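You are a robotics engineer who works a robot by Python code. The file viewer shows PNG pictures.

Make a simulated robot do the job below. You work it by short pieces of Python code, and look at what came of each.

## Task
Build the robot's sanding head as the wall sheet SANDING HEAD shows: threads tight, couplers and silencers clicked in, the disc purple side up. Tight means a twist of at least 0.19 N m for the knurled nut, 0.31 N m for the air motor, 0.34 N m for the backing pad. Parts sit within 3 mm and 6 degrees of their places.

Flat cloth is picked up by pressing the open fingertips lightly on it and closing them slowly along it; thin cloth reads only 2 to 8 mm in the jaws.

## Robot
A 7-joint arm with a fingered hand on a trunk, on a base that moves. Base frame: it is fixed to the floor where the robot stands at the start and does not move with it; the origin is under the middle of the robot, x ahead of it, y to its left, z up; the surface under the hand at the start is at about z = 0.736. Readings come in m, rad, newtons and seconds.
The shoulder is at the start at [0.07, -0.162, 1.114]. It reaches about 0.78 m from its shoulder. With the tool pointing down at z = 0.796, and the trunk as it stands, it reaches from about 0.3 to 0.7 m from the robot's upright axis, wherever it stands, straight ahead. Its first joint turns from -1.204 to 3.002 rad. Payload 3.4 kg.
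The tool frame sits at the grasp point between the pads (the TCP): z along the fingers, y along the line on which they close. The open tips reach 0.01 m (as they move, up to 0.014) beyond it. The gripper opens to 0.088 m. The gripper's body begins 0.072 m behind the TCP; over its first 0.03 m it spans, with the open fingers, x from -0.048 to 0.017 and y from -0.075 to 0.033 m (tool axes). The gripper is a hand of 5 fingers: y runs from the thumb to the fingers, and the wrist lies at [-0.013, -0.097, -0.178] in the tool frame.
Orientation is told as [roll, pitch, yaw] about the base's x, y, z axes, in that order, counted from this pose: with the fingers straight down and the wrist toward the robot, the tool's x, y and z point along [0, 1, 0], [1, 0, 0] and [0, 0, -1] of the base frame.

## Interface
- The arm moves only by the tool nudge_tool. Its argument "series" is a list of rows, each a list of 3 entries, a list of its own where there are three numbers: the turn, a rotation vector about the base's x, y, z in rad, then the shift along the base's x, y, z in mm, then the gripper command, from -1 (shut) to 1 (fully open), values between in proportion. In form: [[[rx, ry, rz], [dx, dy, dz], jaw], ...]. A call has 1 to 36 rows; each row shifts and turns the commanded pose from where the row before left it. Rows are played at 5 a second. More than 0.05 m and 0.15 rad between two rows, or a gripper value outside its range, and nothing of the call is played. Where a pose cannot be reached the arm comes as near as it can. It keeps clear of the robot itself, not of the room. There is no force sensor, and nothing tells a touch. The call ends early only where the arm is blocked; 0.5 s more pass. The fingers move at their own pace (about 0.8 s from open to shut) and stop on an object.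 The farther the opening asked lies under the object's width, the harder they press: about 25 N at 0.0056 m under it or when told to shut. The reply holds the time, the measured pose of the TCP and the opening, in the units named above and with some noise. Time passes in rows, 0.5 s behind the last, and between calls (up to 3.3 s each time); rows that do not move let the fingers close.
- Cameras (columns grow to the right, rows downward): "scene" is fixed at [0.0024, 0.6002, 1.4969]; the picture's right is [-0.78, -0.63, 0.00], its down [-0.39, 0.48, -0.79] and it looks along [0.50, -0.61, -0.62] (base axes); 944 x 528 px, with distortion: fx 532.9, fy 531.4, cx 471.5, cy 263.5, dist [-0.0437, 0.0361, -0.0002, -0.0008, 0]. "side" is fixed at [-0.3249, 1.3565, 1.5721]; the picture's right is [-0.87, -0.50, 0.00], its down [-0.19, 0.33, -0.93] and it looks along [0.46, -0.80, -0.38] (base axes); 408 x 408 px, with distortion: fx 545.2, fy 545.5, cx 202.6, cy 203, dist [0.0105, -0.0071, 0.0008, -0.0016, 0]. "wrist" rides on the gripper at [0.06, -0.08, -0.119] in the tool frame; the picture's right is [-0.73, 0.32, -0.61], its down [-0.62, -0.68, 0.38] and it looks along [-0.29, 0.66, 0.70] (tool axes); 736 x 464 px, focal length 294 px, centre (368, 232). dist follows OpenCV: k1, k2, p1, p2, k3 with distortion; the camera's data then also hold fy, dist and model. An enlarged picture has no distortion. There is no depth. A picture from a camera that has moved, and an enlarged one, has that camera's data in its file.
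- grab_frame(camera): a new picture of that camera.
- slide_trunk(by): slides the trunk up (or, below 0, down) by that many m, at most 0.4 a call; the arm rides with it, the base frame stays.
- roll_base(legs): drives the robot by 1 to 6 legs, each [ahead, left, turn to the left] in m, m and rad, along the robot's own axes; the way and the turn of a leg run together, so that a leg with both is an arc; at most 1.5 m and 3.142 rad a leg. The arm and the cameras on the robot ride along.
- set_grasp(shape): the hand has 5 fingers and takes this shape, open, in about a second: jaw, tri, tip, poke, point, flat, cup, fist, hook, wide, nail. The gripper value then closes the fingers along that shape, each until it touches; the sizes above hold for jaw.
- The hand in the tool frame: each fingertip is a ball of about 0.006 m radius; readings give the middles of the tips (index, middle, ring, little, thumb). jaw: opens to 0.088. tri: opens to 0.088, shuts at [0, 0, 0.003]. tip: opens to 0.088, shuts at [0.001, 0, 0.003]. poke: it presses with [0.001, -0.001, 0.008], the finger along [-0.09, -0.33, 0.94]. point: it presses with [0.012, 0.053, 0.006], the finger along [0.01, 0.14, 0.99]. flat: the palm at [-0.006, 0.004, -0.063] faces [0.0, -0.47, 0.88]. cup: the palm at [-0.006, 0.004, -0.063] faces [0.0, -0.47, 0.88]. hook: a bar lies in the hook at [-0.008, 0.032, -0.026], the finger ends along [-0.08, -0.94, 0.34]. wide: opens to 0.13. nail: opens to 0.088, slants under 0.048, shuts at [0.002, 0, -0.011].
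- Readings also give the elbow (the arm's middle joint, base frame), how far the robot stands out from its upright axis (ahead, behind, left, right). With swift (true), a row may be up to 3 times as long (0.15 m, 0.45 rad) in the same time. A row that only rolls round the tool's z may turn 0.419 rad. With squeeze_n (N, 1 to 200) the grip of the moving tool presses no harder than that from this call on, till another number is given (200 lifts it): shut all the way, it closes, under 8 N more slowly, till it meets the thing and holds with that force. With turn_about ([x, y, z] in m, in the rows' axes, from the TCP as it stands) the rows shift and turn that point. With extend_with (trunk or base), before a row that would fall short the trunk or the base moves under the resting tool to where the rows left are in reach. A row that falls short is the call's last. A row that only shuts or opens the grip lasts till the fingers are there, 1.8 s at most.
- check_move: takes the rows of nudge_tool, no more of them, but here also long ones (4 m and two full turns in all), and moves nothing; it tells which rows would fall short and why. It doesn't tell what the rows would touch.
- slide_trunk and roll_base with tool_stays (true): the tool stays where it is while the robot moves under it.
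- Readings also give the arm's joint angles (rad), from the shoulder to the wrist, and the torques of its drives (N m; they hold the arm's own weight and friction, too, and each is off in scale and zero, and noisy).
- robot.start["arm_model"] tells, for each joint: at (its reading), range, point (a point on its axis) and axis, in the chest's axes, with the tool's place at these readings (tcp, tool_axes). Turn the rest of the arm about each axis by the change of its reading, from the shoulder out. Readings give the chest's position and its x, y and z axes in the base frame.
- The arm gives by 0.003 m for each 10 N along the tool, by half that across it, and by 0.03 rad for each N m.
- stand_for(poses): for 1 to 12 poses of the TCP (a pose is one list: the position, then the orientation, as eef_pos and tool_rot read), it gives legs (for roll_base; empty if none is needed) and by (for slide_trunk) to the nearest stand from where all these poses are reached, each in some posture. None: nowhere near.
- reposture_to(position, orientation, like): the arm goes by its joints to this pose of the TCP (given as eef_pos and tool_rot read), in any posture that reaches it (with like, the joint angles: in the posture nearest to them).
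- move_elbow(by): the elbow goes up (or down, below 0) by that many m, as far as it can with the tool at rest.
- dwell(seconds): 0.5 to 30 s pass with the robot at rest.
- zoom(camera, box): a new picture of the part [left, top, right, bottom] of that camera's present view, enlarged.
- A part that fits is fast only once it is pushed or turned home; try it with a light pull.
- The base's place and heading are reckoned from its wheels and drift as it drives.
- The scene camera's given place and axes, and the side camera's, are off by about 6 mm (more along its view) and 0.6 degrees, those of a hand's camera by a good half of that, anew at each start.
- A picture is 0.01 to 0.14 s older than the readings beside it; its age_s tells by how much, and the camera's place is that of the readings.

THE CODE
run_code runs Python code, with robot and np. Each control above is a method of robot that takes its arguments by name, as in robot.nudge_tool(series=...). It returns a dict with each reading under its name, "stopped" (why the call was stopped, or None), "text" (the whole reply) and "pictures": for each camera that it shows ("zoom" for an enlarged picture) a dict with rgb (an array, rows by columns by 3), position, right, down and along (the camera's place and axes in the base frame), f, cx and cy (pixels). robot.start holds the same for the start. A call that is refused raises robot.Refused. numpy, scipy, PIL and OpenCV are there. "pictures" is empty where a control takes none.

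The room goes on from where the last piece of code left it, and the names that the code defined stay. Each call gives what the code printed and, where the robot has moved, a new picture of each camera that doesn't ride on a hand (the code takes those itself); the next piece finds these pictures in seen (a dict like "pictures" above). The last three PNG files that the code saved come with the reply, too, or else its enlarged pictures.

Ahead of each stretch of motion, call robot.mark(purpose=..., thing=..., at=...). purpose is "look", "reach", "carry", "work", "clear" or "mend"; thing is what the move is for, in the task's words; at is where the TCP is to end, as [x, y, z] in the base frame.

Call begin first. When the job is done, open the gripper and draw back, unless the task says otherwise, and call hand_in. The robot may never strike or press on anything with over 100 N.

Request:
begin()

```text
The code runs in /workdir/runs/start0.
clock: 0.0
eef_pos: [0.4869, -0.2513, 0.9759]
tool_rot: [0.0, -0.002, 0.001]
width: 0.0875
shape: jaw
fingertips: [[0.0053, 0.0489, 0.0021], [-0.01, 0.0504, 0.0031], [-0.0237, 0.05, 0.0], [-0.0362, 0.0477, -0.0169], [0.0002, -0.0505, 0.0005]]
joint angles: [1.265, 1.183, -1.042, 2.094, 1.101, -1.414, 0.853]
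joint torques: [6.53, 3.63, 5.26, -0.24, -0.28, 0.36, -0.08]
elbow: [0.2073, -0.4388, 1.0846]
trunk travel left (down, up): [-0.6, 0.34]
robot x, y, heading: [-0.0005, -0.0018, 0.001]
stands out: [0.55, 0.261, 0.261, 0.512]
chest position: [0.0005, -0.0019, 1.1137]
chest axes: [[1.0, 0.0, -0.0005], [0.0, 1.0, 0.0021], [0.0005, -0.0021, 1.0]]
at 0 s; pictures: scene, side
```

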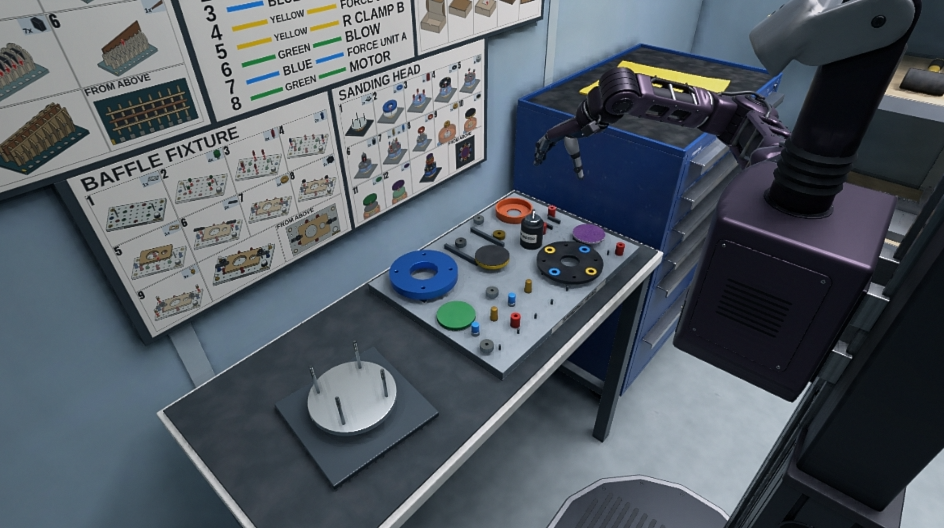

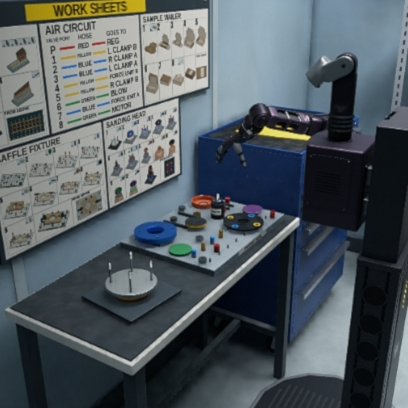

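```python
from PIL import Image
import os
print(os.getcwd())
print({k:(v if k!='pictures' else None) for k,v in robot.start.items()})
def save(p,name):
    Image.fromarray(p['rgb']).save(name)
r=robot.zoom(camera='scene',box=[325,35,495,235])
p=r['pictures']['zoom']; print(p['rgb'].shape,{k:v for k,v in p.items() if k!='rgb'}); save(p,'sheet.png')
r=robot.zoom(camera='scene',box=[370,180,660,380])
p=r['pictures']['zoom']; print(p['rgb'].shape); save(p,'tray.png')
r=robot.grab_frame(camera='wrist')
p=r['pictures']['wrist']; print(p['rgb'].shape,{k:v for k,v in p.items() if k!='rgb'}); save(p,'wrist.png')
```

```text
/workdir/runs/start0
{'stopped': None, 'text': 'clock: 0.0\neef_pos: [0.4869, -0.2513, 0.9759]\ntool_rot: [0.0, -0.002, 0.001]\nwidth: 0.0875\nshape: jaw\nfingertips: [[0.0053, 0.0489, 0.0021], [-0.01, 0.0504, 0.0031], [-0.0237, 0.05, 0.0], [-0.0362, 0.0477, -0.0169], [0.0002, -0.0505, 0.0005]]\njoint angles: [1.265, 1.183, -1.042, 2.094, 1.101, -1.414, 0.853]\njoint torques: [6.53, 3.63, 5.26, -0.24, -0.28, 0.36, -0.08]\nelbow: [0.2073, -0.4388, 1.0846]\ntrunk travel left (down, up): [-0.6, 0.34]\nrobot x, y, heading: [-0.0005, -0.0018, 0.001]\nstands out: [0.55, 0.261, 0.261, 0.512]\nchest position: [0.0005, -0.0019, 1.1137]\nchest axes: [[1.0, 0.0, -0.0005], [0.0, 1.0, 0.0021], [0.0005, -0.0021, 1.0]]', 'clock': 0.0, 'eef_pos': [0.4869, -0.2513, 0.9759], 'tool_rot': [0.0, -0.002, 0.001], 'width': 0.0875, 'shape': 'jaw', 'fingertips': [[0.0053, 0.0489, 0.0021], [-0.01, 0.0504, 0.0031], [-0.0237, 0.05, 0.0], [-0.0362, 0.0477, -0.0169], [0.0002, -0.0505, 0.0005]], 'joint angles': [1.265, 1.183, -1.042, 2.094, 1.101, -1.414, 0.853], 'joint torques': [6.53, 3.63, 5.26, -0.24, -0.28, 0.36, -0.08], 'elbow': [0.2073, -0.4388, 1.0846], 'trunk travel left (down, up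)': [-0.6, 0.34], 'robot x, y, heading': [-0.0005, -0.0018, 0.001], 'stands out': [0.55, 0.261, 0.261, 0.512], 'chest position': [0.0005, -0.0019, 1.1137], 'chest axes': [[1.0, 0.0, -0.0005], [0.0, 1.0, 0.0021], [0.0005, -0.0021, 1.0]], 'pictures': None, 'arm_model': {'at': [1.26484, 1.18316, -1.04249, 2.09387, 1.10183, -1.41389, 0.85347], 'range': [[-1.15192, 2.96706], [-0.40143, 2.56563], [-2.56563, 2.56563], [0.03491, 2.51327], [-2.86234, 2.86234], [-1.41372, 1.41372], [-3.00197, 3.00197]], 'point': [[0.0694, -0.0928, 0.0002], [0.0694, -0.1594, 0.0004], [0.1028, -0.2452, -0.01], [0.2069, -0.4361, -0.0273], [0.2799, -0.392, -0.0047], [0.3885, -0.2596, 0.0421], [0.4217, -0.2597, -0.0018]], 'axis': [[0.0, -1.0, 0.0021], [-0.3007, -0.002, -0.9537], [0.3606, -0.926, -0.1118], [-0.1853, -0.1886, 0.9644], [0.6118, 0.7459, 0.2634], [0.6023, -0.6551, 0.4563], [0.6022, -0.0024, -0.7984]], 'slides': [False, False, False, False, False, False, False], 'tcp': [0.4855, -0.2476, -0.1358], 'tool_axes': [[-0.0009, 1.0, -0.0037], [1.0, 0.0009, 0.0005], [0.0005, -0.0037, -1.0]]}}
(523, 944, 3) {'position': array([0.0024, 0.6002, 1.4969]), 'right': array([-0.7769, -0.6296,  0.    ]), 'down': array([-0.3883,  0.4792, -0.7871]), 'along': array([ 0.4955, -0.6115, -0.6168]), 'f': 1376.6, 'cx': 631.8, 'cy': 596.7, 'age_s': 0.088}
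(523, 944, 3)
(464, 736, 3) {'position': array([ 0.4069, -0.1927,  1.0949]), 'right': array([ 0.324 , -0.7258,  0.6068]), 'down': array([-0.6815, -0.624 , -0.3824]), 'along': array([ 0.6562, -0.2897, -0.6968]), 'f': 293.9, 'cx': 368.0, 'cy': 232.0, 'age_s': 0.078}
at 0 s; pictures: sheet.png, tray.png, wrist.png
```

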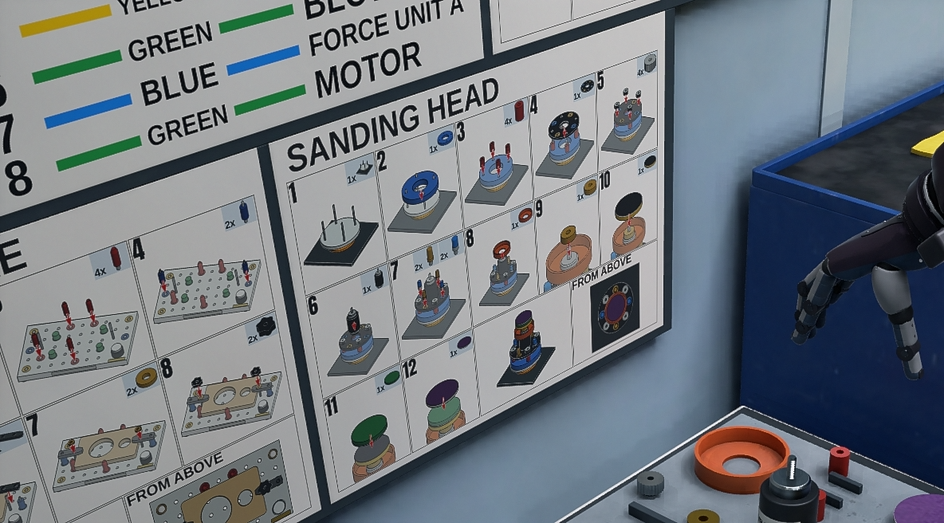

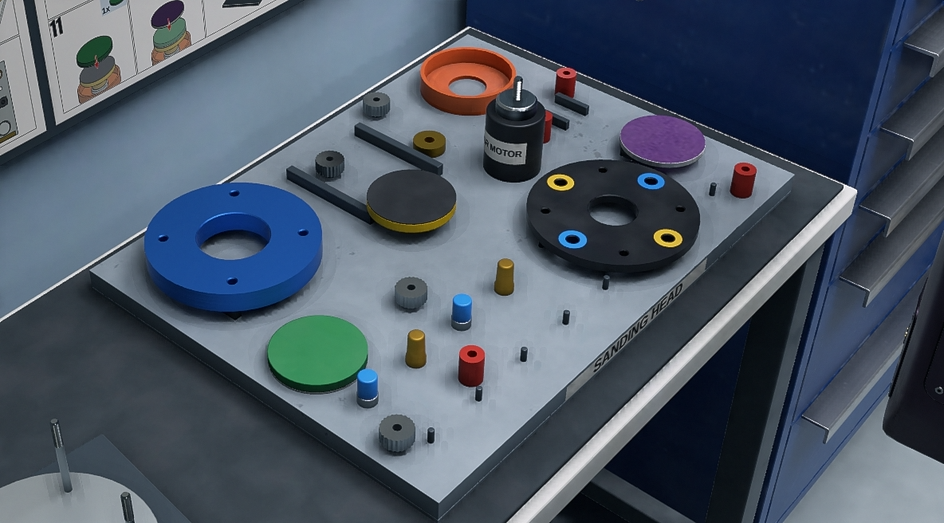

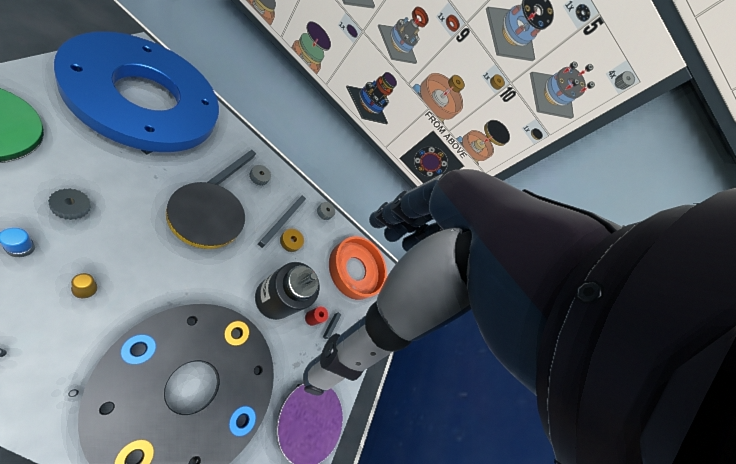

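```python
def zs(cam,box,name):
    r=robot.zoom(camera=cam,box=box); p=r['pictures']['zoom']; save(p,name); return p
zs('scene',[332,75,432,135],'s1.png')
zs('scene',[400,50,490,115],'s2.png')
zs('scene',[335,110,440,180],'s3.png')
```

```text
at 0 s; pictures: s1.png, s2.png, s3.png
```

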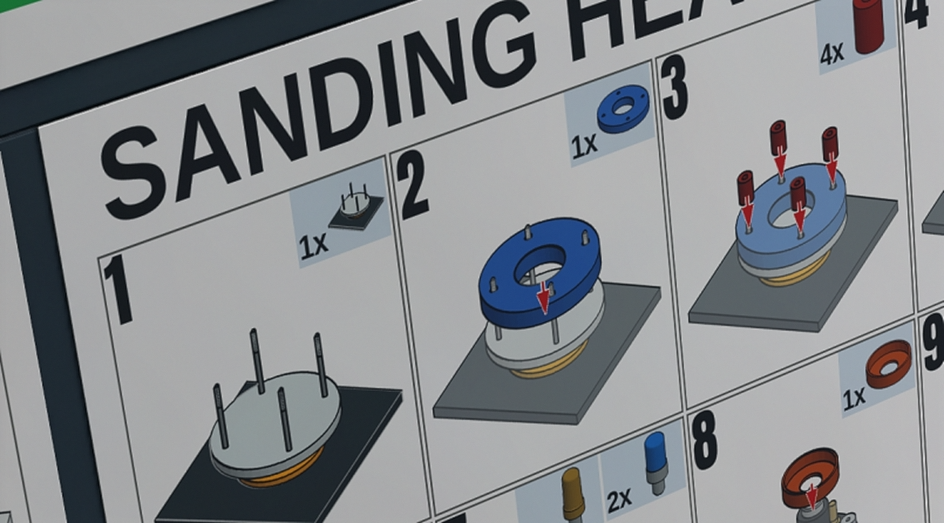

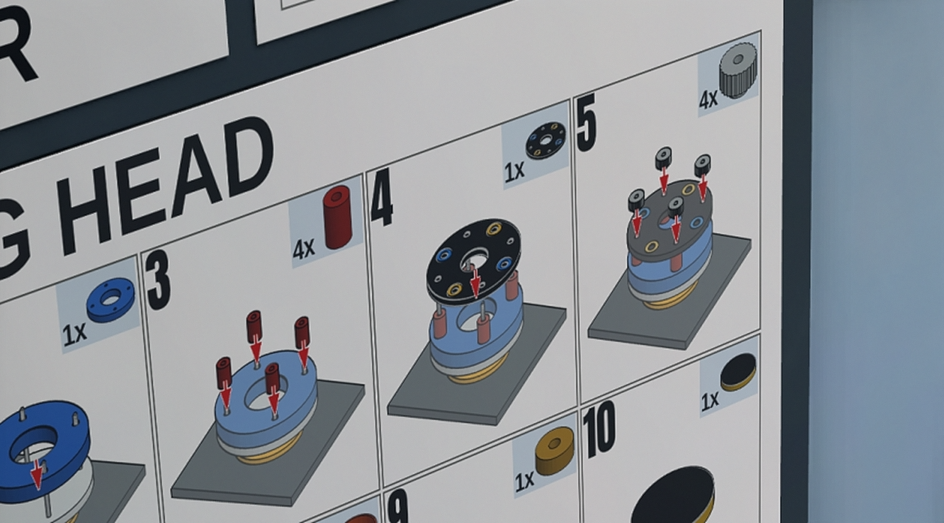

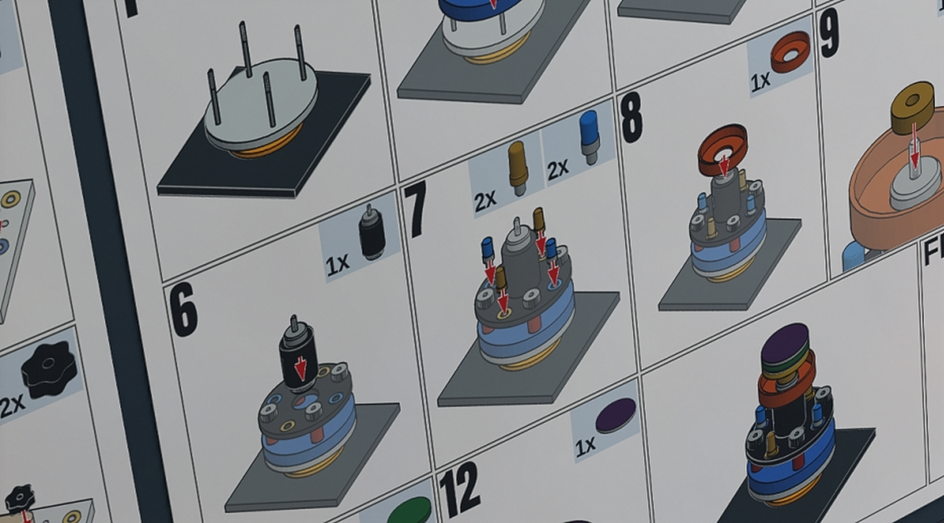

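```python
zs('scene',[400,90,495,150],'s4.png')
zs('scene',[405,125,495,190],'s5.png')
zs('scene',[345,165,435,230],'s6.png')
```

```text
at 0 s; pictures: s4.png, s5.png, s6.png
```

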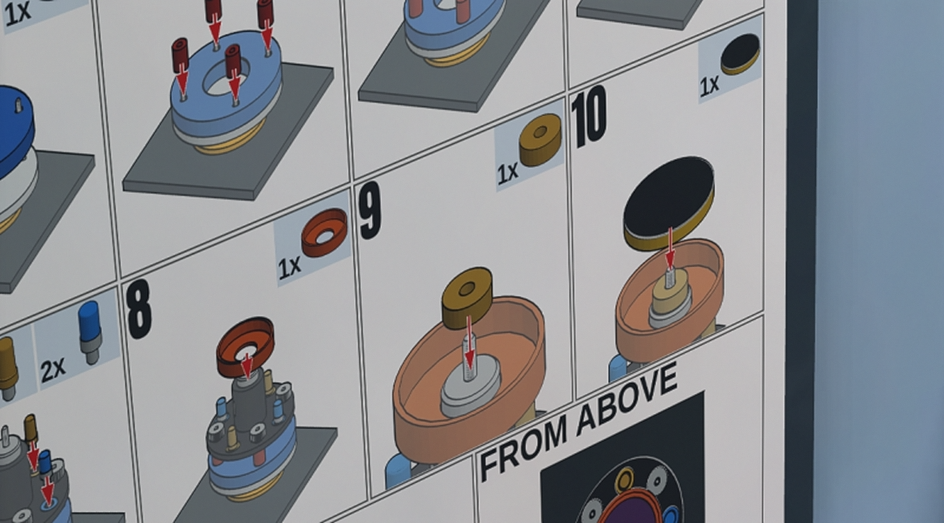

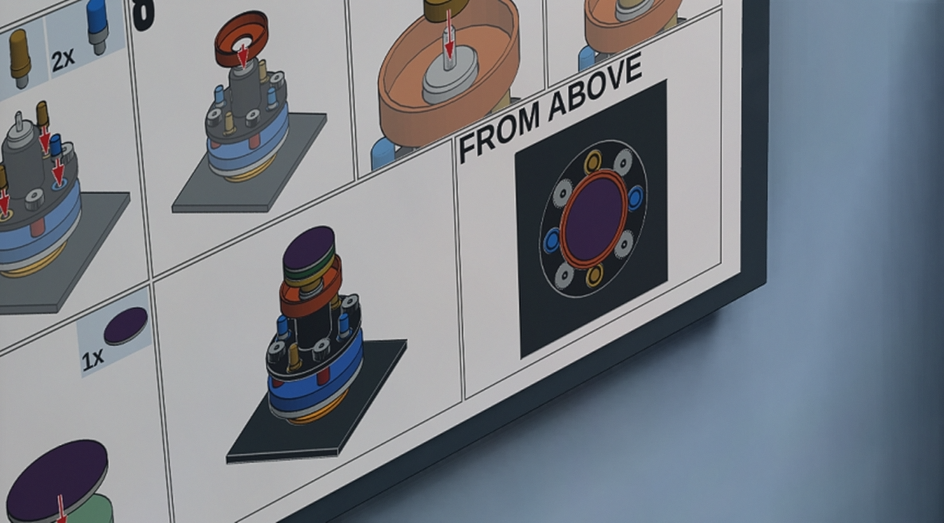

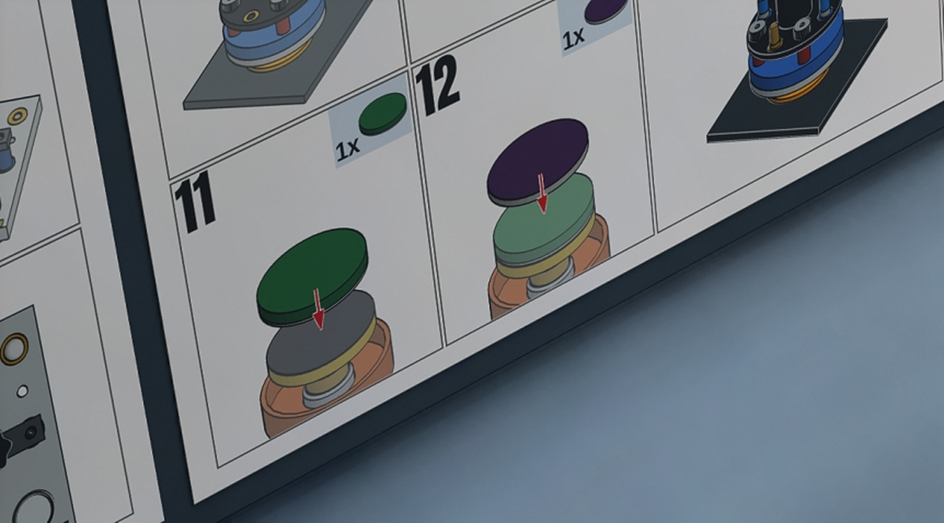

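```python
Z={}
Z['fix']=zs('scene',[265,330,445,495],'z1.png')
Z['t1']=zs('scene',[380,235,535,320],'z2.png')
Z['t2']=zs('scene',[430,280,585,365],'z3.png')
for k,p in Z.items(): print(k,{a:b for a,b in p.items() if a!='rgb'})
```

```text
fix {'position': array([0.0024, 0.6002, 1.4969]), 'right': array([-0.7769, -0.6296,  0.    ]), 'down': array([-0.3883,  0.4792, -0.7871]), 'along': array([ 0.4955, -0.6115, -0.6168]), 'f': 1659.9, 'cx': 837.9, 'cy': -208.0, 'age_s': 0.088}
t1 {'position': array([0.0024, 0.6002, 1.4969]), 'right': array([-0.7769, -0.6296,  0.    ]), 'down': array([-0.3883,  0.4792, -0.7871]), 'along': array([ 0.4955, -0.6115, -0.6168]), 'f': 3240.4, 'cx': 557.2, 'cy': 175.9, 'age_s': 0.088}
t2 {'position': array([0.0024, 0.6002, 1.4969]), 'right': array([-0.7769, -0.6296,  0.    ]), 'down': array([-0.3883,  0.4792, -0.7871]), 'along': array([ 0.4955, -0.6115, -0.6168]), 'f': 3235.2, 'cx': 252.2, 'cy': -99.0, 'age_s': 0.088}
at 0 s; pictures: z1.png, z2.png, z3.png
```

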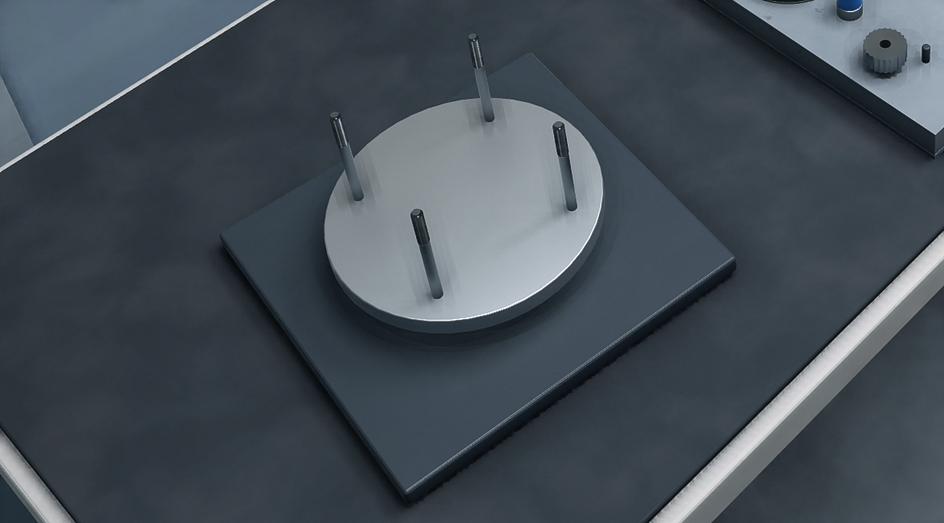

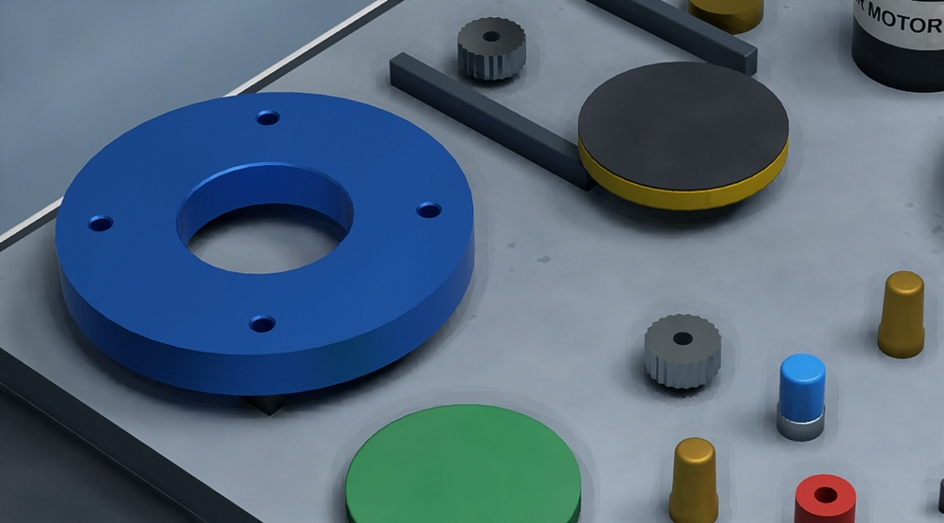

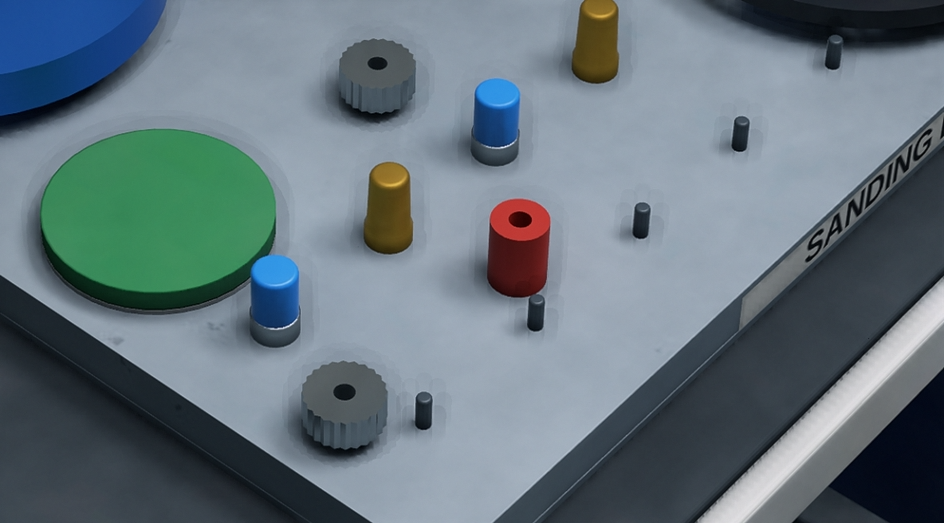

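```python
Z['t3']=zs('scene',[440,190,595,275],'z4.png')
Z['t4']=zs('scene',[510,205,665,295],'z5.png')
Z['side']=zs('side',[120,180,300,290],'z6.png')
for k,p in Z.items(): print(k,{a:b for a,b in p.items() if a!='rgb'})
```

```text
fix {'position': array([0.0024, 0.6002, 1.4969]), 'right': array([-0.7769, -0.6296,  0.    ]), 'down': array([-0.3883,  0.4792, -0.7871]), 'along': array([ 0.4955, -0.6115, -0.6168]), 'f': 1659.9, 'cx': 837.9, 'cy': -208.0, 'age_s': 0.088}
t1 {'position': array([0.0024, 0.6002, 1.4969]), 'right': array([-0.7769, -0.6296,  0.    ]), 'down': array([-0.3883,  0.4792, -0.7871]), 'along': array([ 0.4955, -0.6115, -0.6168]), 'f': 3240.4, 'cx': 557.2, 'cy': 175.9, 'age_s': 0.088}
t2 {'position': array([0.0024, 0.6002, 1.4969]), 'right': array([-0.7769, -0.6296,  0.    ]), 'down': array([-0.3883,  0.4792, -0.7871]), 'along': array([ 0.4955, -0.6115, -0.6168]), 'f': 3235.2, 'cx': 252.2, 'cy': -99.0, 'age_s': 0.088}
t3 {'position': array([0.0024, 0.6002, 1.4969]), 'right': array([-0.7769, -0.6296,  0.    ]), 'down': array([-0.3883,  0.4792, -0.7871]), 'along': array([ 0.4955, -0.6115, -0.6168]), 'f': 3236.9, 'cx': 191.3, 'cy': 450.9, 'age_s': 0.088}
t4 {'position': array([0.0024, 0.6002, 1.4969]), 'right': array([-0.7769, -0.6296,  0.    ]), 'down': array([-0.3883,  0.4792, -0.7871]), 'along': array([ 0.4955, -0.6115, -0.6168]), 'f': 3071.4, 'cx': -200.2, 'cy': 339.9, 'age_s': 0.088}
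side {'position': array([-0.3249,  1.3565,  1.5721]), 'right': array([-0.8659, -0.5002,  0.    ]), 'down': array([-0.1895,  0.3281, -0.9254]), 'along': array([ 0.4629, -0.8013, -0.3789]), 'f': 1235.7, 'cx': 187.0, 'cy': 131.5, 'age_s': 0.081}
at 0 s; pictures: z4.png, z5.png, z6.png
```

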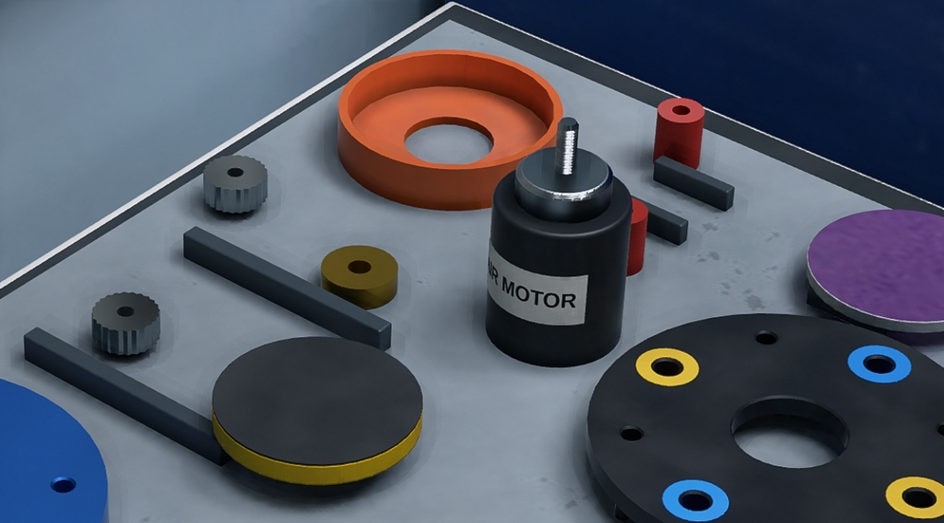

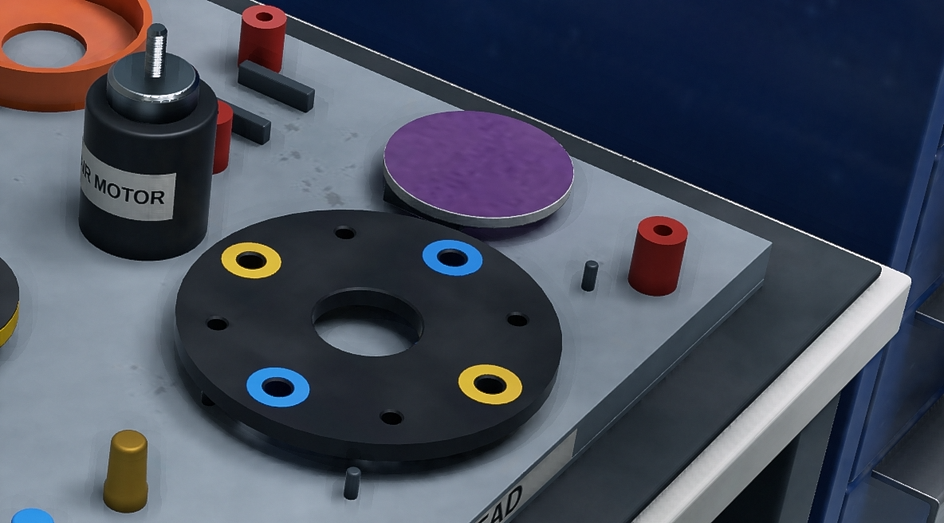

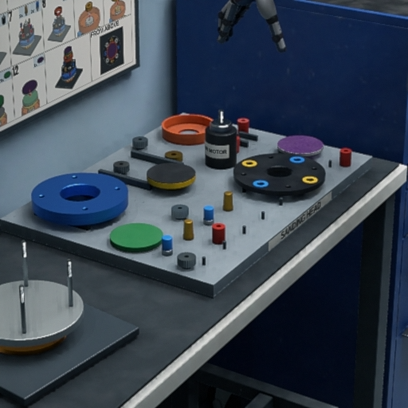

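```python
r=robot.grab_frame(camera='wrist'); print(r.keys()); print(r['text'])
Z['w1']=zs('wrist',[20,15,260,165],'z1.png')
Z['w2']=zs('wrist',[150,140,400,345],'z2.png')
Z['w3']=zs('wrist',[50,290,360,464],'z3.png')
for k in ['w1','w2','w3']: print(k,{a:b for a,b in Z[k].items() if a!='rgb'},Z[k]['rgb'].shape)
```

```text
dict_keys(['stopped', 'text', 'taken', 'pictures'])
taken
w1 {'position': array([ 0.4069, -0.1927,  1.0949]), 'right': array([ 0.324 , -0.7258,  0.6068]), 'down': array([-0.6815, -0.624 , -0.3824]), 'along': array([ 0.6562, -0.2897, -0.6968]), 'f': 901.2, 'cx': 1067.2, 'cy': 667.5, 'age_s': 0.078} (464, 736, 3)
w2 {'position': array([ 0.4069, -0.1927,  1.0949]), 'right': array([ 0.324 , -0.7258,  0.6068]), 'down': array([-0.6815, -0.624 , -0.3824]), 'along': array([ 0.6562, -0.2897, -0.6968]), 'f': 665.2, 'cx': 578.5, 'cy': 208.2, 'age_s': 0.078} (464, 736, 3)
w3 {'position': array([ 0.4069, -0.1927,  1.0949]), 'right': array([ 0.324 , -0.7258,  0.6068]), 'down': array([-0.6815, -0.624 , -0.3824]), 'along': array([ 0.6562, -0.2897, -0.6968]), 'f': 697.7, 'cx': 755.0, 'cy': -86.8, 'age_s': 0.078} (464, 736, 3)
at 0 s; pictures: z1.png, z2.png, z3.png
```

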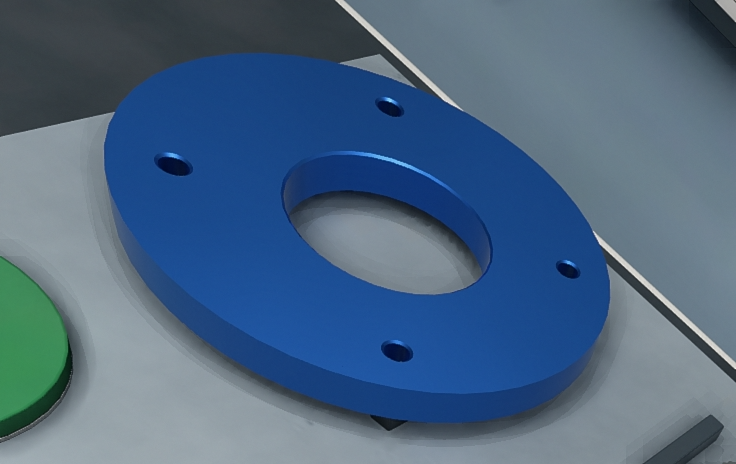

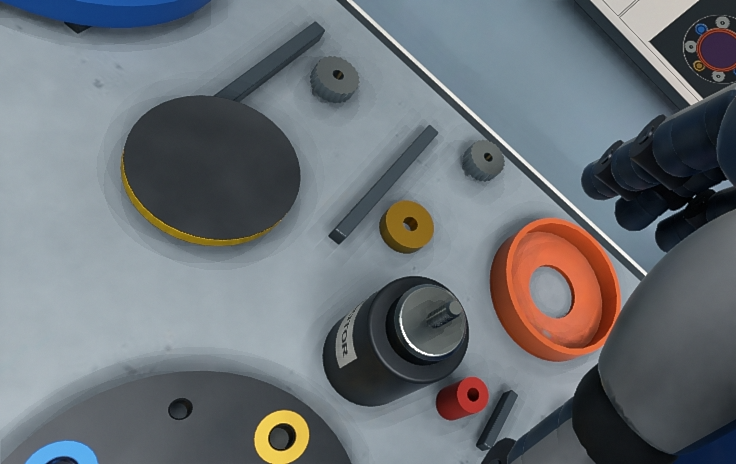

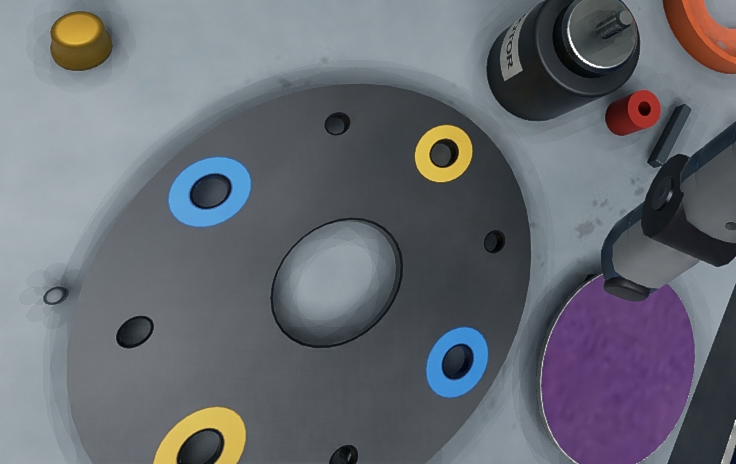

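```python
import cv2, pickle
from scipy.spatial.transform import Rotation as Rot
from scipy.optimize import least_squares
np.set_printoptions(precision=4,suppress=True,linewidth=160)
def camR(p):
    M=np.array([p['right'],p['down'],p['along']],float).T
    u,s,vt=np.linalg.svd(M); return u@vt
def ray(p,uv):
    d=camR(p)@np.array([(uv[0]-p['cx'])/p['f'],(uv[1]-p['cy'])/p['f'],1]); return np.array(p['position'],float),d/np.linalg.norm(d)
def tri(obs):
    A=np.zeros((3,3));b=np.zeros(3);rs=[ray(p,uv) for p,uv in obs]
    for o,d in rs:
        M=np.eye(3)-np.outer(d,d);A+=M;b+=M@o
    X=np.linalg.solve(A,b)
    return X,[np.linalg.norm(np.cross(X-o,d)) for o,d in rs]
def onz(p,uv,z):
    o,d=ray(p,uv); return o+d*(z-o[2])/d[2]
def proj(p,X):
    c=(np.atleast_2d(X)-p['position'])@camR(p)
    return np.squeeze(np.c_[c[:,0]/c[:,2]*p['f']+p['cx'],c[:,1]/c[:,2]*p['f']+p['cy']])
M0={
'ring_h1':[('t1',(100.5,223)),('w1',(390,106))],
'ring_h2':[('t1',(267.5,117.5)),('w1',(568,269))],
'ring_h3':[('t1',(428.5,210)),('w1',(397,351))],
'ring_h4':[('t1',(262,324)),('w1',(173.5,164))],
'nutA':[('t3',(125,311.5)),('w2',(338.5,75))],
'nutB':[('t3',(235,172.5)),('w2',(487.5,157))],
'wash':[('t3',(359,267)),('w2',(410,224))],
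'spindle':[('t3',(568,121)),('w2',(454.5,308))],
'pl_y1':[('t4',(251,260)),('w3',(443.5,153.5))],
'pl_b1':[('t4',(452,257.5)),('w3',(457,362))],
'pl_b2':[('t4',(278,387)),('w3',(210,191.5))],
'pl_y2':[('t4',(490,384)),('w3',(200,447))],
'pl_h1':[('t4',(217,323.5)),('w3',(337.5,123.5))],
'pl_h2':[('t4',(345,232)),('w3',(494.5,241.5))],
'pl_h4':[('t4',(391.5,417)),('w3',(135,332))],
}
for k,v in M0.items():
    X,e=tri([(Z[a],uv) for a,uv in v]); print(k,X,np.array(e)*1000)
```

```text
ring_h1 [0.68   0.0193 0.7916] [3.3888 3.3888]
ring_h2 [ 0.6732 -0.0588  0.7947] [3.0694 3.0694]
ring_h3 [ 0.5955 -0.0553  0.7943] [4.6525 4.6525]
ring_h4 [0.6017 0.0229 0.7911] [4.7241 4.7241]
nutA [ 0.6514 -0.1574  0.7857] [3.4501 3.4501]
nutB [ 0.671  -0.2498  0.7927] [2.6388 2.6388]
wash [ 0.6018 -0.2364  0.7859] [4.8022 4.8022]
spindle [ 0.5277 -0.2571  0.8715] [5.6387 5.6387]
pl_y1 [ 0.4745 -0.2454  0.792 ] [9.0089 9.0089]
pl_b1 [ 0.4174 -0.2955  0.788 ] [11.1384 11.1384]
pl_b2 [ 0.4283 -0.19    0.7867] [9.8983 9.8983]
pl_y2 [ 0.3702 -0.2389  0.784 ] [12.2474 12.2474]
pl_h1 [ 0.465  -0.2071  0.7889] [9.1291 9.1291]
pl_h2 [ 0.4565 -0.2825  0.7916] [10.1376 10.1376]
pl_h4 [ 0.3884 -0.2017  0.7841] [10.9612 10.9612]
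at 0 s; pictures: none, as the robot has not moved
```

```python
Z['s1']=zs('side',[92,250,168,326],'z1.png')
Z['s2']=zs('side',[128,205,203,280],'z2.png')
Z['s3']=zs('side',[192,185,267,260],'z3.png')
for n in ['z1','z2','z3']:
    im=Image.open(n+'.png'); im.resize((816,816),Image.LANCZOS).save(n+'.png')
for uv in [(358,196),(489,118),(571,207),(437,294)]:
    print(onz(Z['fix'],uv,0.78))
```

```text
[0.5573 0.3227 0.78  ]
[0.5438 0.2423 0.78  ]
[0.4636 0.2561 0.78  ]
[0.4769 0.3364 0.78  ]
at 0 s; pictures: z1.png, z2.png, z3.png
```

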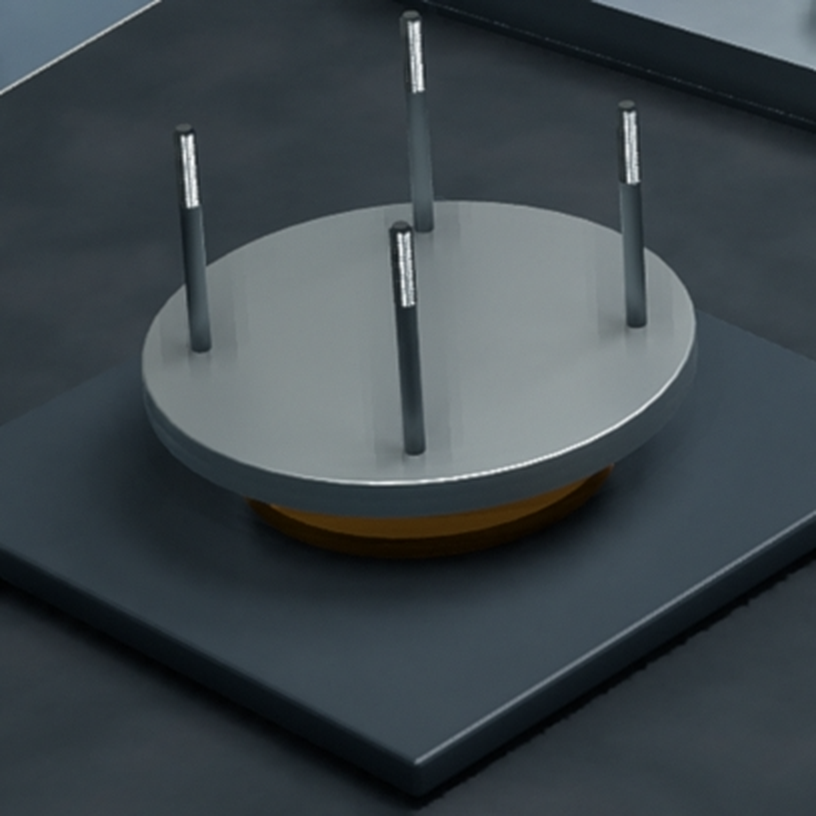

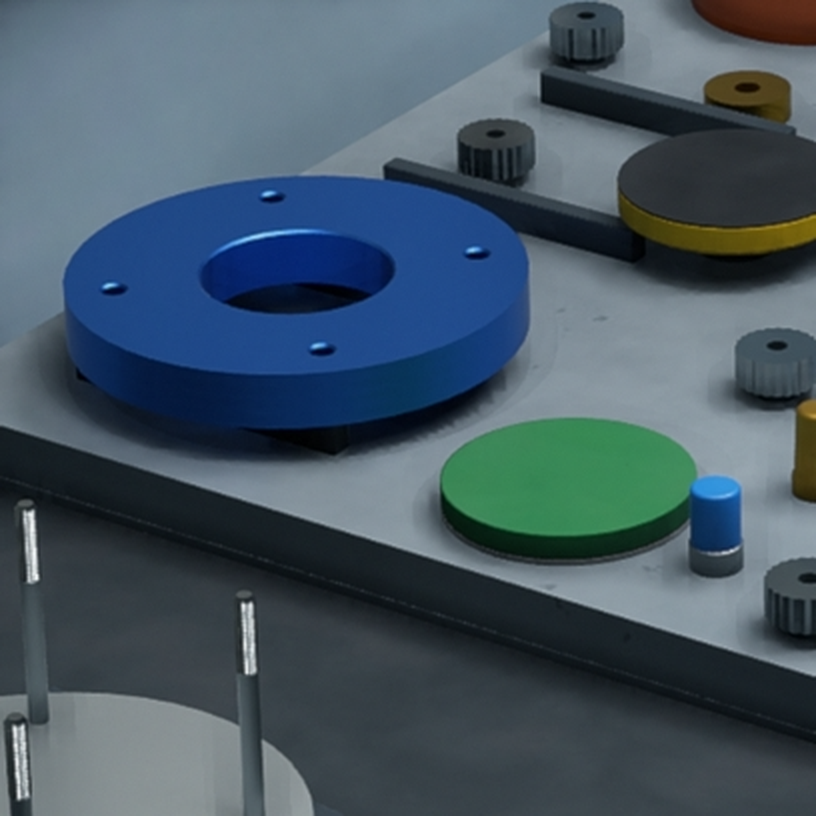

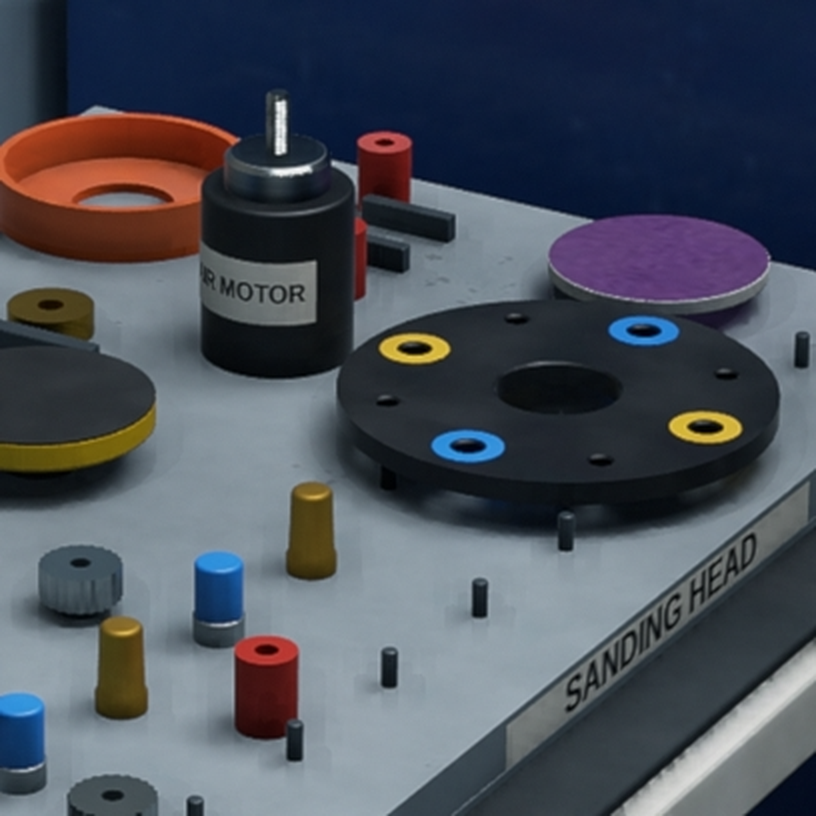

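```python
CAM={}
for k in ['fix','t1','t2','t3','t4']: CAM[k]='scene'
for k in ['side','s1','s2','s3']: CAM[k]='side'
for k in ['w1','w2','w3']: CAM[k]='wrist'
def h(u,v): return ((u+.5)/2-.5,(v+.5)/2-.5)
OBS={k:list(v) for k,v in M0.items()}
def add(n,k,uv): OBS.setdefault(n,[]).append((k,uv))
add('ring_h1','s2',h(114,288));add('ring_h2','s2',h(272,196));add('ring_h3','s2',h(477,253));add('ring_h4','s2',h(322,348))
add('nutA','s2',h(496,133));add('nutB','s2',h(586,15));add('wash','s2',h(747,87));add('wash','s3',h(51,304))
add('spindle','s3',h(277,93))
add('pl_y1','s3',h(414,348));add('pl_b1','s3',h(643,330));add('pl_b2','s3',h(468,445));add('pl_y2','s3',h(705,427))
add('pl_h1','s3',h(387,400));add('pl_h2','s3',h(516,318));add('pl_h4','s3',h(600,459))
add('pl_h3','s3',h(726,373));add('pl_h3','t4',(517.5,318.5))
add('nutC','s2',h(777,345));add('nutC','s3',h(80,562));add('nutC','t2',(377.5,63.5));add('nutC','t1',(682.5,338.5))
add('nutD','s3',h(112,795));add('nutD','t2',(344.5,392))
add('redD','s3',h(267,649));add('redD','t2',(520,219))
add('redB','s3',h(385,142));add('redB','t3',(681,110))
add('st1','s1',h(184,129));add('st1','fix',(335.5,115.5))
add('st2','s1',h(411,16));add('st2','fix',(473.5,36.5))
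add('st3','s1',h(627,105));add('st3','fix',(558.5,125))
add('st4','s1',h(400,227));add('st4','fix',(417.5,212.5))
add('sb1','s1',h(201,347));add('sb1','fix',(358.5,196.5))
add('sb2','s1',h(423,228));add('sb2','fix',(489.5,118))
add('sb3','s1',h(636,322));add('sb3','fix',(571.5,207))
add('sb4','s1',h(415,450));add('sb4','fix',(437,294.5))
DEL={c:np.zeros(6) for c in ['scene','side','wrist']}
def corr(p,cam,d=None):
    d=DEL[cam] if d is None else d
    R=camR(p); R2=R@Rot.from_rotvec(d[3:]).as_matrix()
    q=dict(p); q['position']=np.array(p['position'])+R@d[:3]; q['right'],q['down'],q['along']=R2.T
    return q
def C(k): return corr(Z[k],CAM[k])
LEVEL=[['ring_h1','ring_h2','ring_h3','ring_h4'],['pl_y1','pl_y2','pl_b1','pl_b2','pl_h1','pl_h2','pl_h3','pl_h4'],['nutA','nutB','nutC','nutD'],['redD','redB'],['st1','st2','st3','st4'],['sb1','sb2','sb3','sb4']]
VERT=[('st%d'%i,'sb%d'%i) for i in range(1,5)]
PT={}
def BA(verbose=True):
    names=[n for n in OBS if len(OBS[n])>=2]
    keys=sorted({k for n in names for k,_ in OBS[n]})
    wp=sorted({tuple(np.round(Z[k]['position'],5)) for k in keys if CAM[k]=='wrist'})
    wi={k:wp.index(tuple(np.round(Z[k]['position'],5))) for k in keys if CAM[k]=='wrist'}
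    X0=np.array([tri([(C(k),uv) for k,uv in OBS[n]])[0] for n in names])
    cams=['scene','side','wrist']
    x0=np.r_[np.concatenate([DEL[c] for c in cams]),np.zeros(6*len(wp)),X0.ravel()]
    o=18+6*len(wp)
    RR={k:camR(Z[k]) for k in keys}
    def res(x,detail=False):
        D={c:x[6*i:6*i+6] for i,c in enumerate(cams)}; W=x[18:o].reshape(-1,6); P=dict(zip(names,x[o:].reshape(-1,3)))
        cc={}
        for k in keys:
            d=D[CAM[k]]+(W[wi[k]] if k in wi else 0)
            cc[k]=(np.array(Z[k]['position'])+RR[k]@d[:3],RR[k]@Rot.from_rotvec(d[3:]).as_matrix())
        r=[];det=[]
        for n in names:
            for k,uv in OBS[n]:
                c=(P[n]-cc[k][0])@cc[k][1]; p=Z[k]
                e=np.array([c[0]/c[2]*p['f']+p['cx']-uv[0],c[1]/c[2]*p['f']+p['cy']-uv[1]])
                r+=list(e/0.8); det.append((n,k,e))
        if detail: return det
        for c in cams:
            s=(0.006,0.0105) if c!='wrist' else (0.0035,0.006)
            r+=list(D[c][:3]/np.array([s[0],s[0],s[0]*1.5]))+list(D[c][3:]/s[1])
        r+=list((W[:,:3]/0.0003).ravel())+list((W[:,3:]/0.001).ravel())
        for L in LEVEL:
            zz=np.array([P[n][2] for n in L if n in P])
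            if len(zz): r+=list((zz-zz.mean())/0.0002)
        for a,b in VERT:
            if a in P and b in P: r+=list((P[a]-P[b])[:2]/0.0002)
        return np.array(r)
    s=least_squares(res,x0,loss='soft_l1',f_scale=2,x_scale=1e-3)
    for i,c in enumerate(cams): DEL[c]=s.x[6*i:6*i+6].copy()
    PT.update(dict(zip(names,s.x[o:].reshape(-1,3))))
    cov=np.linalg.inv(s.jac.T@s.jac); sd=np.sqrt(np.diag(cov))
    if verbose:
        for i,c in enumerate(cams): print(c,DEL[c],'sd',sd[6*i:6*i+6])
        print('W',s.x[18:o].reshape(-1,6)*1000)
        for i,n in enumerate(names): print(n,PT[n],sd[o+3*i:o+3*i+3]*1000)
        det=res(s.x,True); print('rms',np.sqrt(np.mean([e@e for _,_,e in det])))
        for n,k,e in det:
            if np.linalg.norm(e)>2: print('  big',n,k,e)
BA()
```

```text
scene [-0.0092  0.0035  0.0108 -0.0027 -0.0055  0.0036] sd [0.0036 0.0033 0.0052 0.0022 0.0031 0.0029]
side [ 0.0004  0.0013 -0.0017 -0.0038  0.0014  0.005 ] sd [0.0049 0.0038 0.0082 0.0016 0.0031 0.0026]
wrist [ 0.0018  0.0015 -0.0057  0.0004 -0.0043 -0.0069] sd [0.0033 0.0034 0.0054 0.0033 0.0042 0.0031]
W [[ 0.0131  0.0104 -0.0163  0.0111 -0.1138 -0.1669]]
ring_h1 [0.6876 0.0297 0.7833] [5.2529 3.8912 4.8807]
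ring_h2 [ 0.6838 -0.0504  0.7833] [5.3071 3.9771 4.8827]
ring_h3 [ 0.6037 -0.0466  0.7833] [4.9961 3.8721 4.8718]
ring_h4 [0.6075 0.0336 0.7833] [4.9458 3.7948 4.8682]
nutA [ 0.666  -0.1538  0.7692] [5.3835 4.1778 4.9844]
nutB [ 0.6929 -0.2543  0.7692] [5.6376 4.529  4.9931]
wash [ 0.6191 -0.2393  0.7634] [5.3414 4.3925 5.0449]
spindle [ 0.5455 -0.2649  0.8467] [5.047  4.3159 4.7335]
pl_y1 [ 0.4837 -0.2466  0.7738] [4.8755 4.2445 4.9228]
pl_b1 [ 0.4237 -0.2968  0.7738] [4.7938 4.3871 4.9247]
pl_b2 [ 0.4336 -0.1866  0.7739] [4.6647 4.0283 4.9134]
pl_y2 [ 0.3741 -0.2363  0.7739] [4.6095 4.1526 4.9163]
pl_h1 [ 0.4724 -0.2052  0.7737] [4.7865 4.1053 4.9185]
pl_h2 [ 0.4652 -0.2854  0.7738] [4.8809 4.3705 4.9254]
pl_h4 [ 0.3923 -0.198   0.7738] [4.5931 4.0417 4.9121]
pl_h3 [ 0.3853 -0.2782  0.7738] [4.6926 4.3443 4.9211]
nutC [ 0.5036 -0.0609  0.7692] [4.7076 3.8366 4.9844]
nutD [0.4202 0.0646 0.7692] [4.3548 3.5989 4.9835]
redD [ 0.4171 -0.0213  0.7784] [4.4638 3.8118 4.9936]
redB [ 0.5709 -0.3931  0.7784] [5.4541 5.1788 4.9991]
st1 [0.5629 0.3328 0.845 ] [4.6166 3.7764 4.6198]
st2 [0.5499 0.2534 0.845 ] [4.5881 3.7089 4.6202]
st3 [0.4706 0.2667 0.8451] [4.324  3.6524 4.619 ]
st4 [0.4837 0.3461 0.845 ] [4.3471 3.7236 4.6181]
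sb1 [0.5629 0.3329 0.7805] [4.6211 3.777  4.8642]
sb2 [0.5499 0.2535 0.7804] [4.5922 3.7094 4.8645]
sb3 [0.4707 0.2668 0.7805] [4.3285 3.6537 4.8638]
sb4 [0.4837 0.3461 0.7804] [4.3514 3.7248 4.8632]
rms 0.4134067591550198
at 0 s; pictures: none, as the robot has not moved
```

```python
def dia(k,a,b,z):
    A=onz(C(k),a,z);B=onz(C(k),b,z); return np.linalg.norm(A-B),(A+B)/2
print('ring',dia('t1',(56,224),(473,212),.7833),'bore',dia('t1',(177,221),(353,215),.7833),'hole',dia('t1',(250,324),(274,324),.7833))
print('plate',dia('t4',(176,312),(562,335),.7738),'bore',dia('t4',(312,319),(423,324),.7738),'hole',dia('t4',(380,417),(403,417),.7738),'port',dia('t4',(474,384),(506,384),.7738))
print('nut',dia('t2',(302,392),(387,392),.7692),'red',dia('t2',(490,219),(550,220),.7784),'redhole',dia('t2',(508,219),(532,220),.7784))
print('wash',dia('t3',(321,266),(398,267),.7634))
print('stud',dia('fix',(412,213),(424,213),.845), 'disc',dia('fix',(325,232),(604,185),.7805))
def zof(k,uv,xy):
    o,d=ray(C(k),uv); t=((np.array(xy)-o[:2])@d[:2])/(d[:2]@d[:2]); return o+t*d
# tray corner, pins
add('trayc','t3',(450,20));add('trayc','s3',h(98,107))
add('pin1','t2',(641.5,206));add('pin1','s3',h(389,651))
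add('pin1b','t2',(640.5,234));add('pin1b','s3',h(389,683))
add('fixc','fix',(406,491));add('fixc','s1',h(417,762))
add('fixcb','fix',(409,505));add('fixcb','s1',h(418,800))
for n in ['trayc','pin1','pin1b','fixc','fixcb']: print(n,tri([(C(k),uv) for k,uv in OBS[n]]))
for uv in [(406,491),(736,258),(531,53),(220,236)]: print(onz(C('fix'),uv,0.746))
AM=robot.start['arm_model']
q0=np.array(AM['at']);AP=np.array(AM['point']);AA=np.array(AM['axis']);AA/=np.linalg.norm(AA,axis=1)[:,None];RG=np.array(AM['range'])
R0=np.array([[0,1,0],[1,0,0],[0,0,-1.]]).T
print(robot.check_move(series=[[[0,0,0],[30,550,-100],1]])['text'])
print(robot.check_move(series=[[[0,0,0],[160,240,-180],1]])['text'])
```

```text
ring (np.float64(0.1439383652890013), array([ 0.6451, -0.0078,  0.7833])) bore (np.float64(0.060736356775004), array([ 0.6451, -0.0079,  0.7833])) hole (np.float64(0.007979027388197009), array([0.6074, 0.0337, 0.7833]))
plate (np.float64(0.14412358622318225), array([ 0.4277, -0.2404,  0.7738])) bore (np.float64(0.04152993009134659), array([ 0.4285, -0.2413,  0.7738])) hole (np.float64(0.00833724864676354), array([ 0.3924, -0.1978,  0.7738])) port (np.float64(0.011746939257141755), array([ 0.374 , -0.237 ,  0.7738]))
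nut (np.float64(0.025555556058923106), array([0.4202, 0.0646, 0.7692])) red (np.float64(0.018839487153949043), array([ 0.4171, -0.0212,  0.7784])) redhole (np.float64(0.007531342809104021), array([ 0.4171, -0.0212,  0.7784]))
wash (np.float64(0.029952654235660993), array([ 0.6192, -0.2397,  0.7634]))
stud (np.float64(0.005699377002763384), array([0.4832, 0.3457, 0.845 ])) disc (np.float64(0.14386906640340213), array([0.513 , 0.3022, 0.7805]))
trayc (array([ 0.7097, -0.4281,  0.7531]), [np.float64(0.00033400601016560596), np.float64(0.0003340060101654375)])
pin1 (array([ 0.3984, -0.0639,  0.7636]), [np.float64(0.0001780254413754032), np.float64(0.00017802544137538056)])
pin1b (array([ 0.3965, -0.061 ,  0.7545]), [np.float64(0.00010626483631517935), np.float64(0.00010626483631534007)])
fixc (array([0.4354, 0.4134, 0.7433]), [np.float64(0.00017764384107205443), np.float64(0.0001776438410721108)])
fixcb (array([0.4347, 0.4145, 0.7331]), [np.float64(1.6337243165676132e-05), np.float64(1.6337243165872654e-05)])
[0.4341 0.4141 0.746 ]
[0.4004 0.219  0.746 ]
[0.5951 0.1869 0.746 ]
[0.6271 0.3835 0.746 ]
would fall short: row 1 (row 1: joint 2, 6 at its end (1 is at the shoulder); short by 0.049 m and 0.0 rad; no clear posture reaches the last pose from here; it does with the base 0.071 m ahead and 0.071 to the left; it does with the tool turned by [0.524, 0.0, 0.0] rad about the base axes; with extend_with the robot looks for a place from which the rows are in reach)
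fingertips at the last pose, as now bent (base frame): [[0.565, 0.304, 0.875], [0.566, 0.29, 0.874], [0.566, 0.276, 0.877], [0.564, 0.263, 0.893], [0.466, 0.299, 0.876]]
every row is in reach
fingertips at the last pose, as now bent (base frame): [[0.695, -0.006, 0.795], [0.696, -0.02, 0.794], [0.696, -0.034, 0.797], [0.694, -0.047, 0.813], [0.596, -0.011, 0.796]]
at 0 s; pictures: scene, side
```

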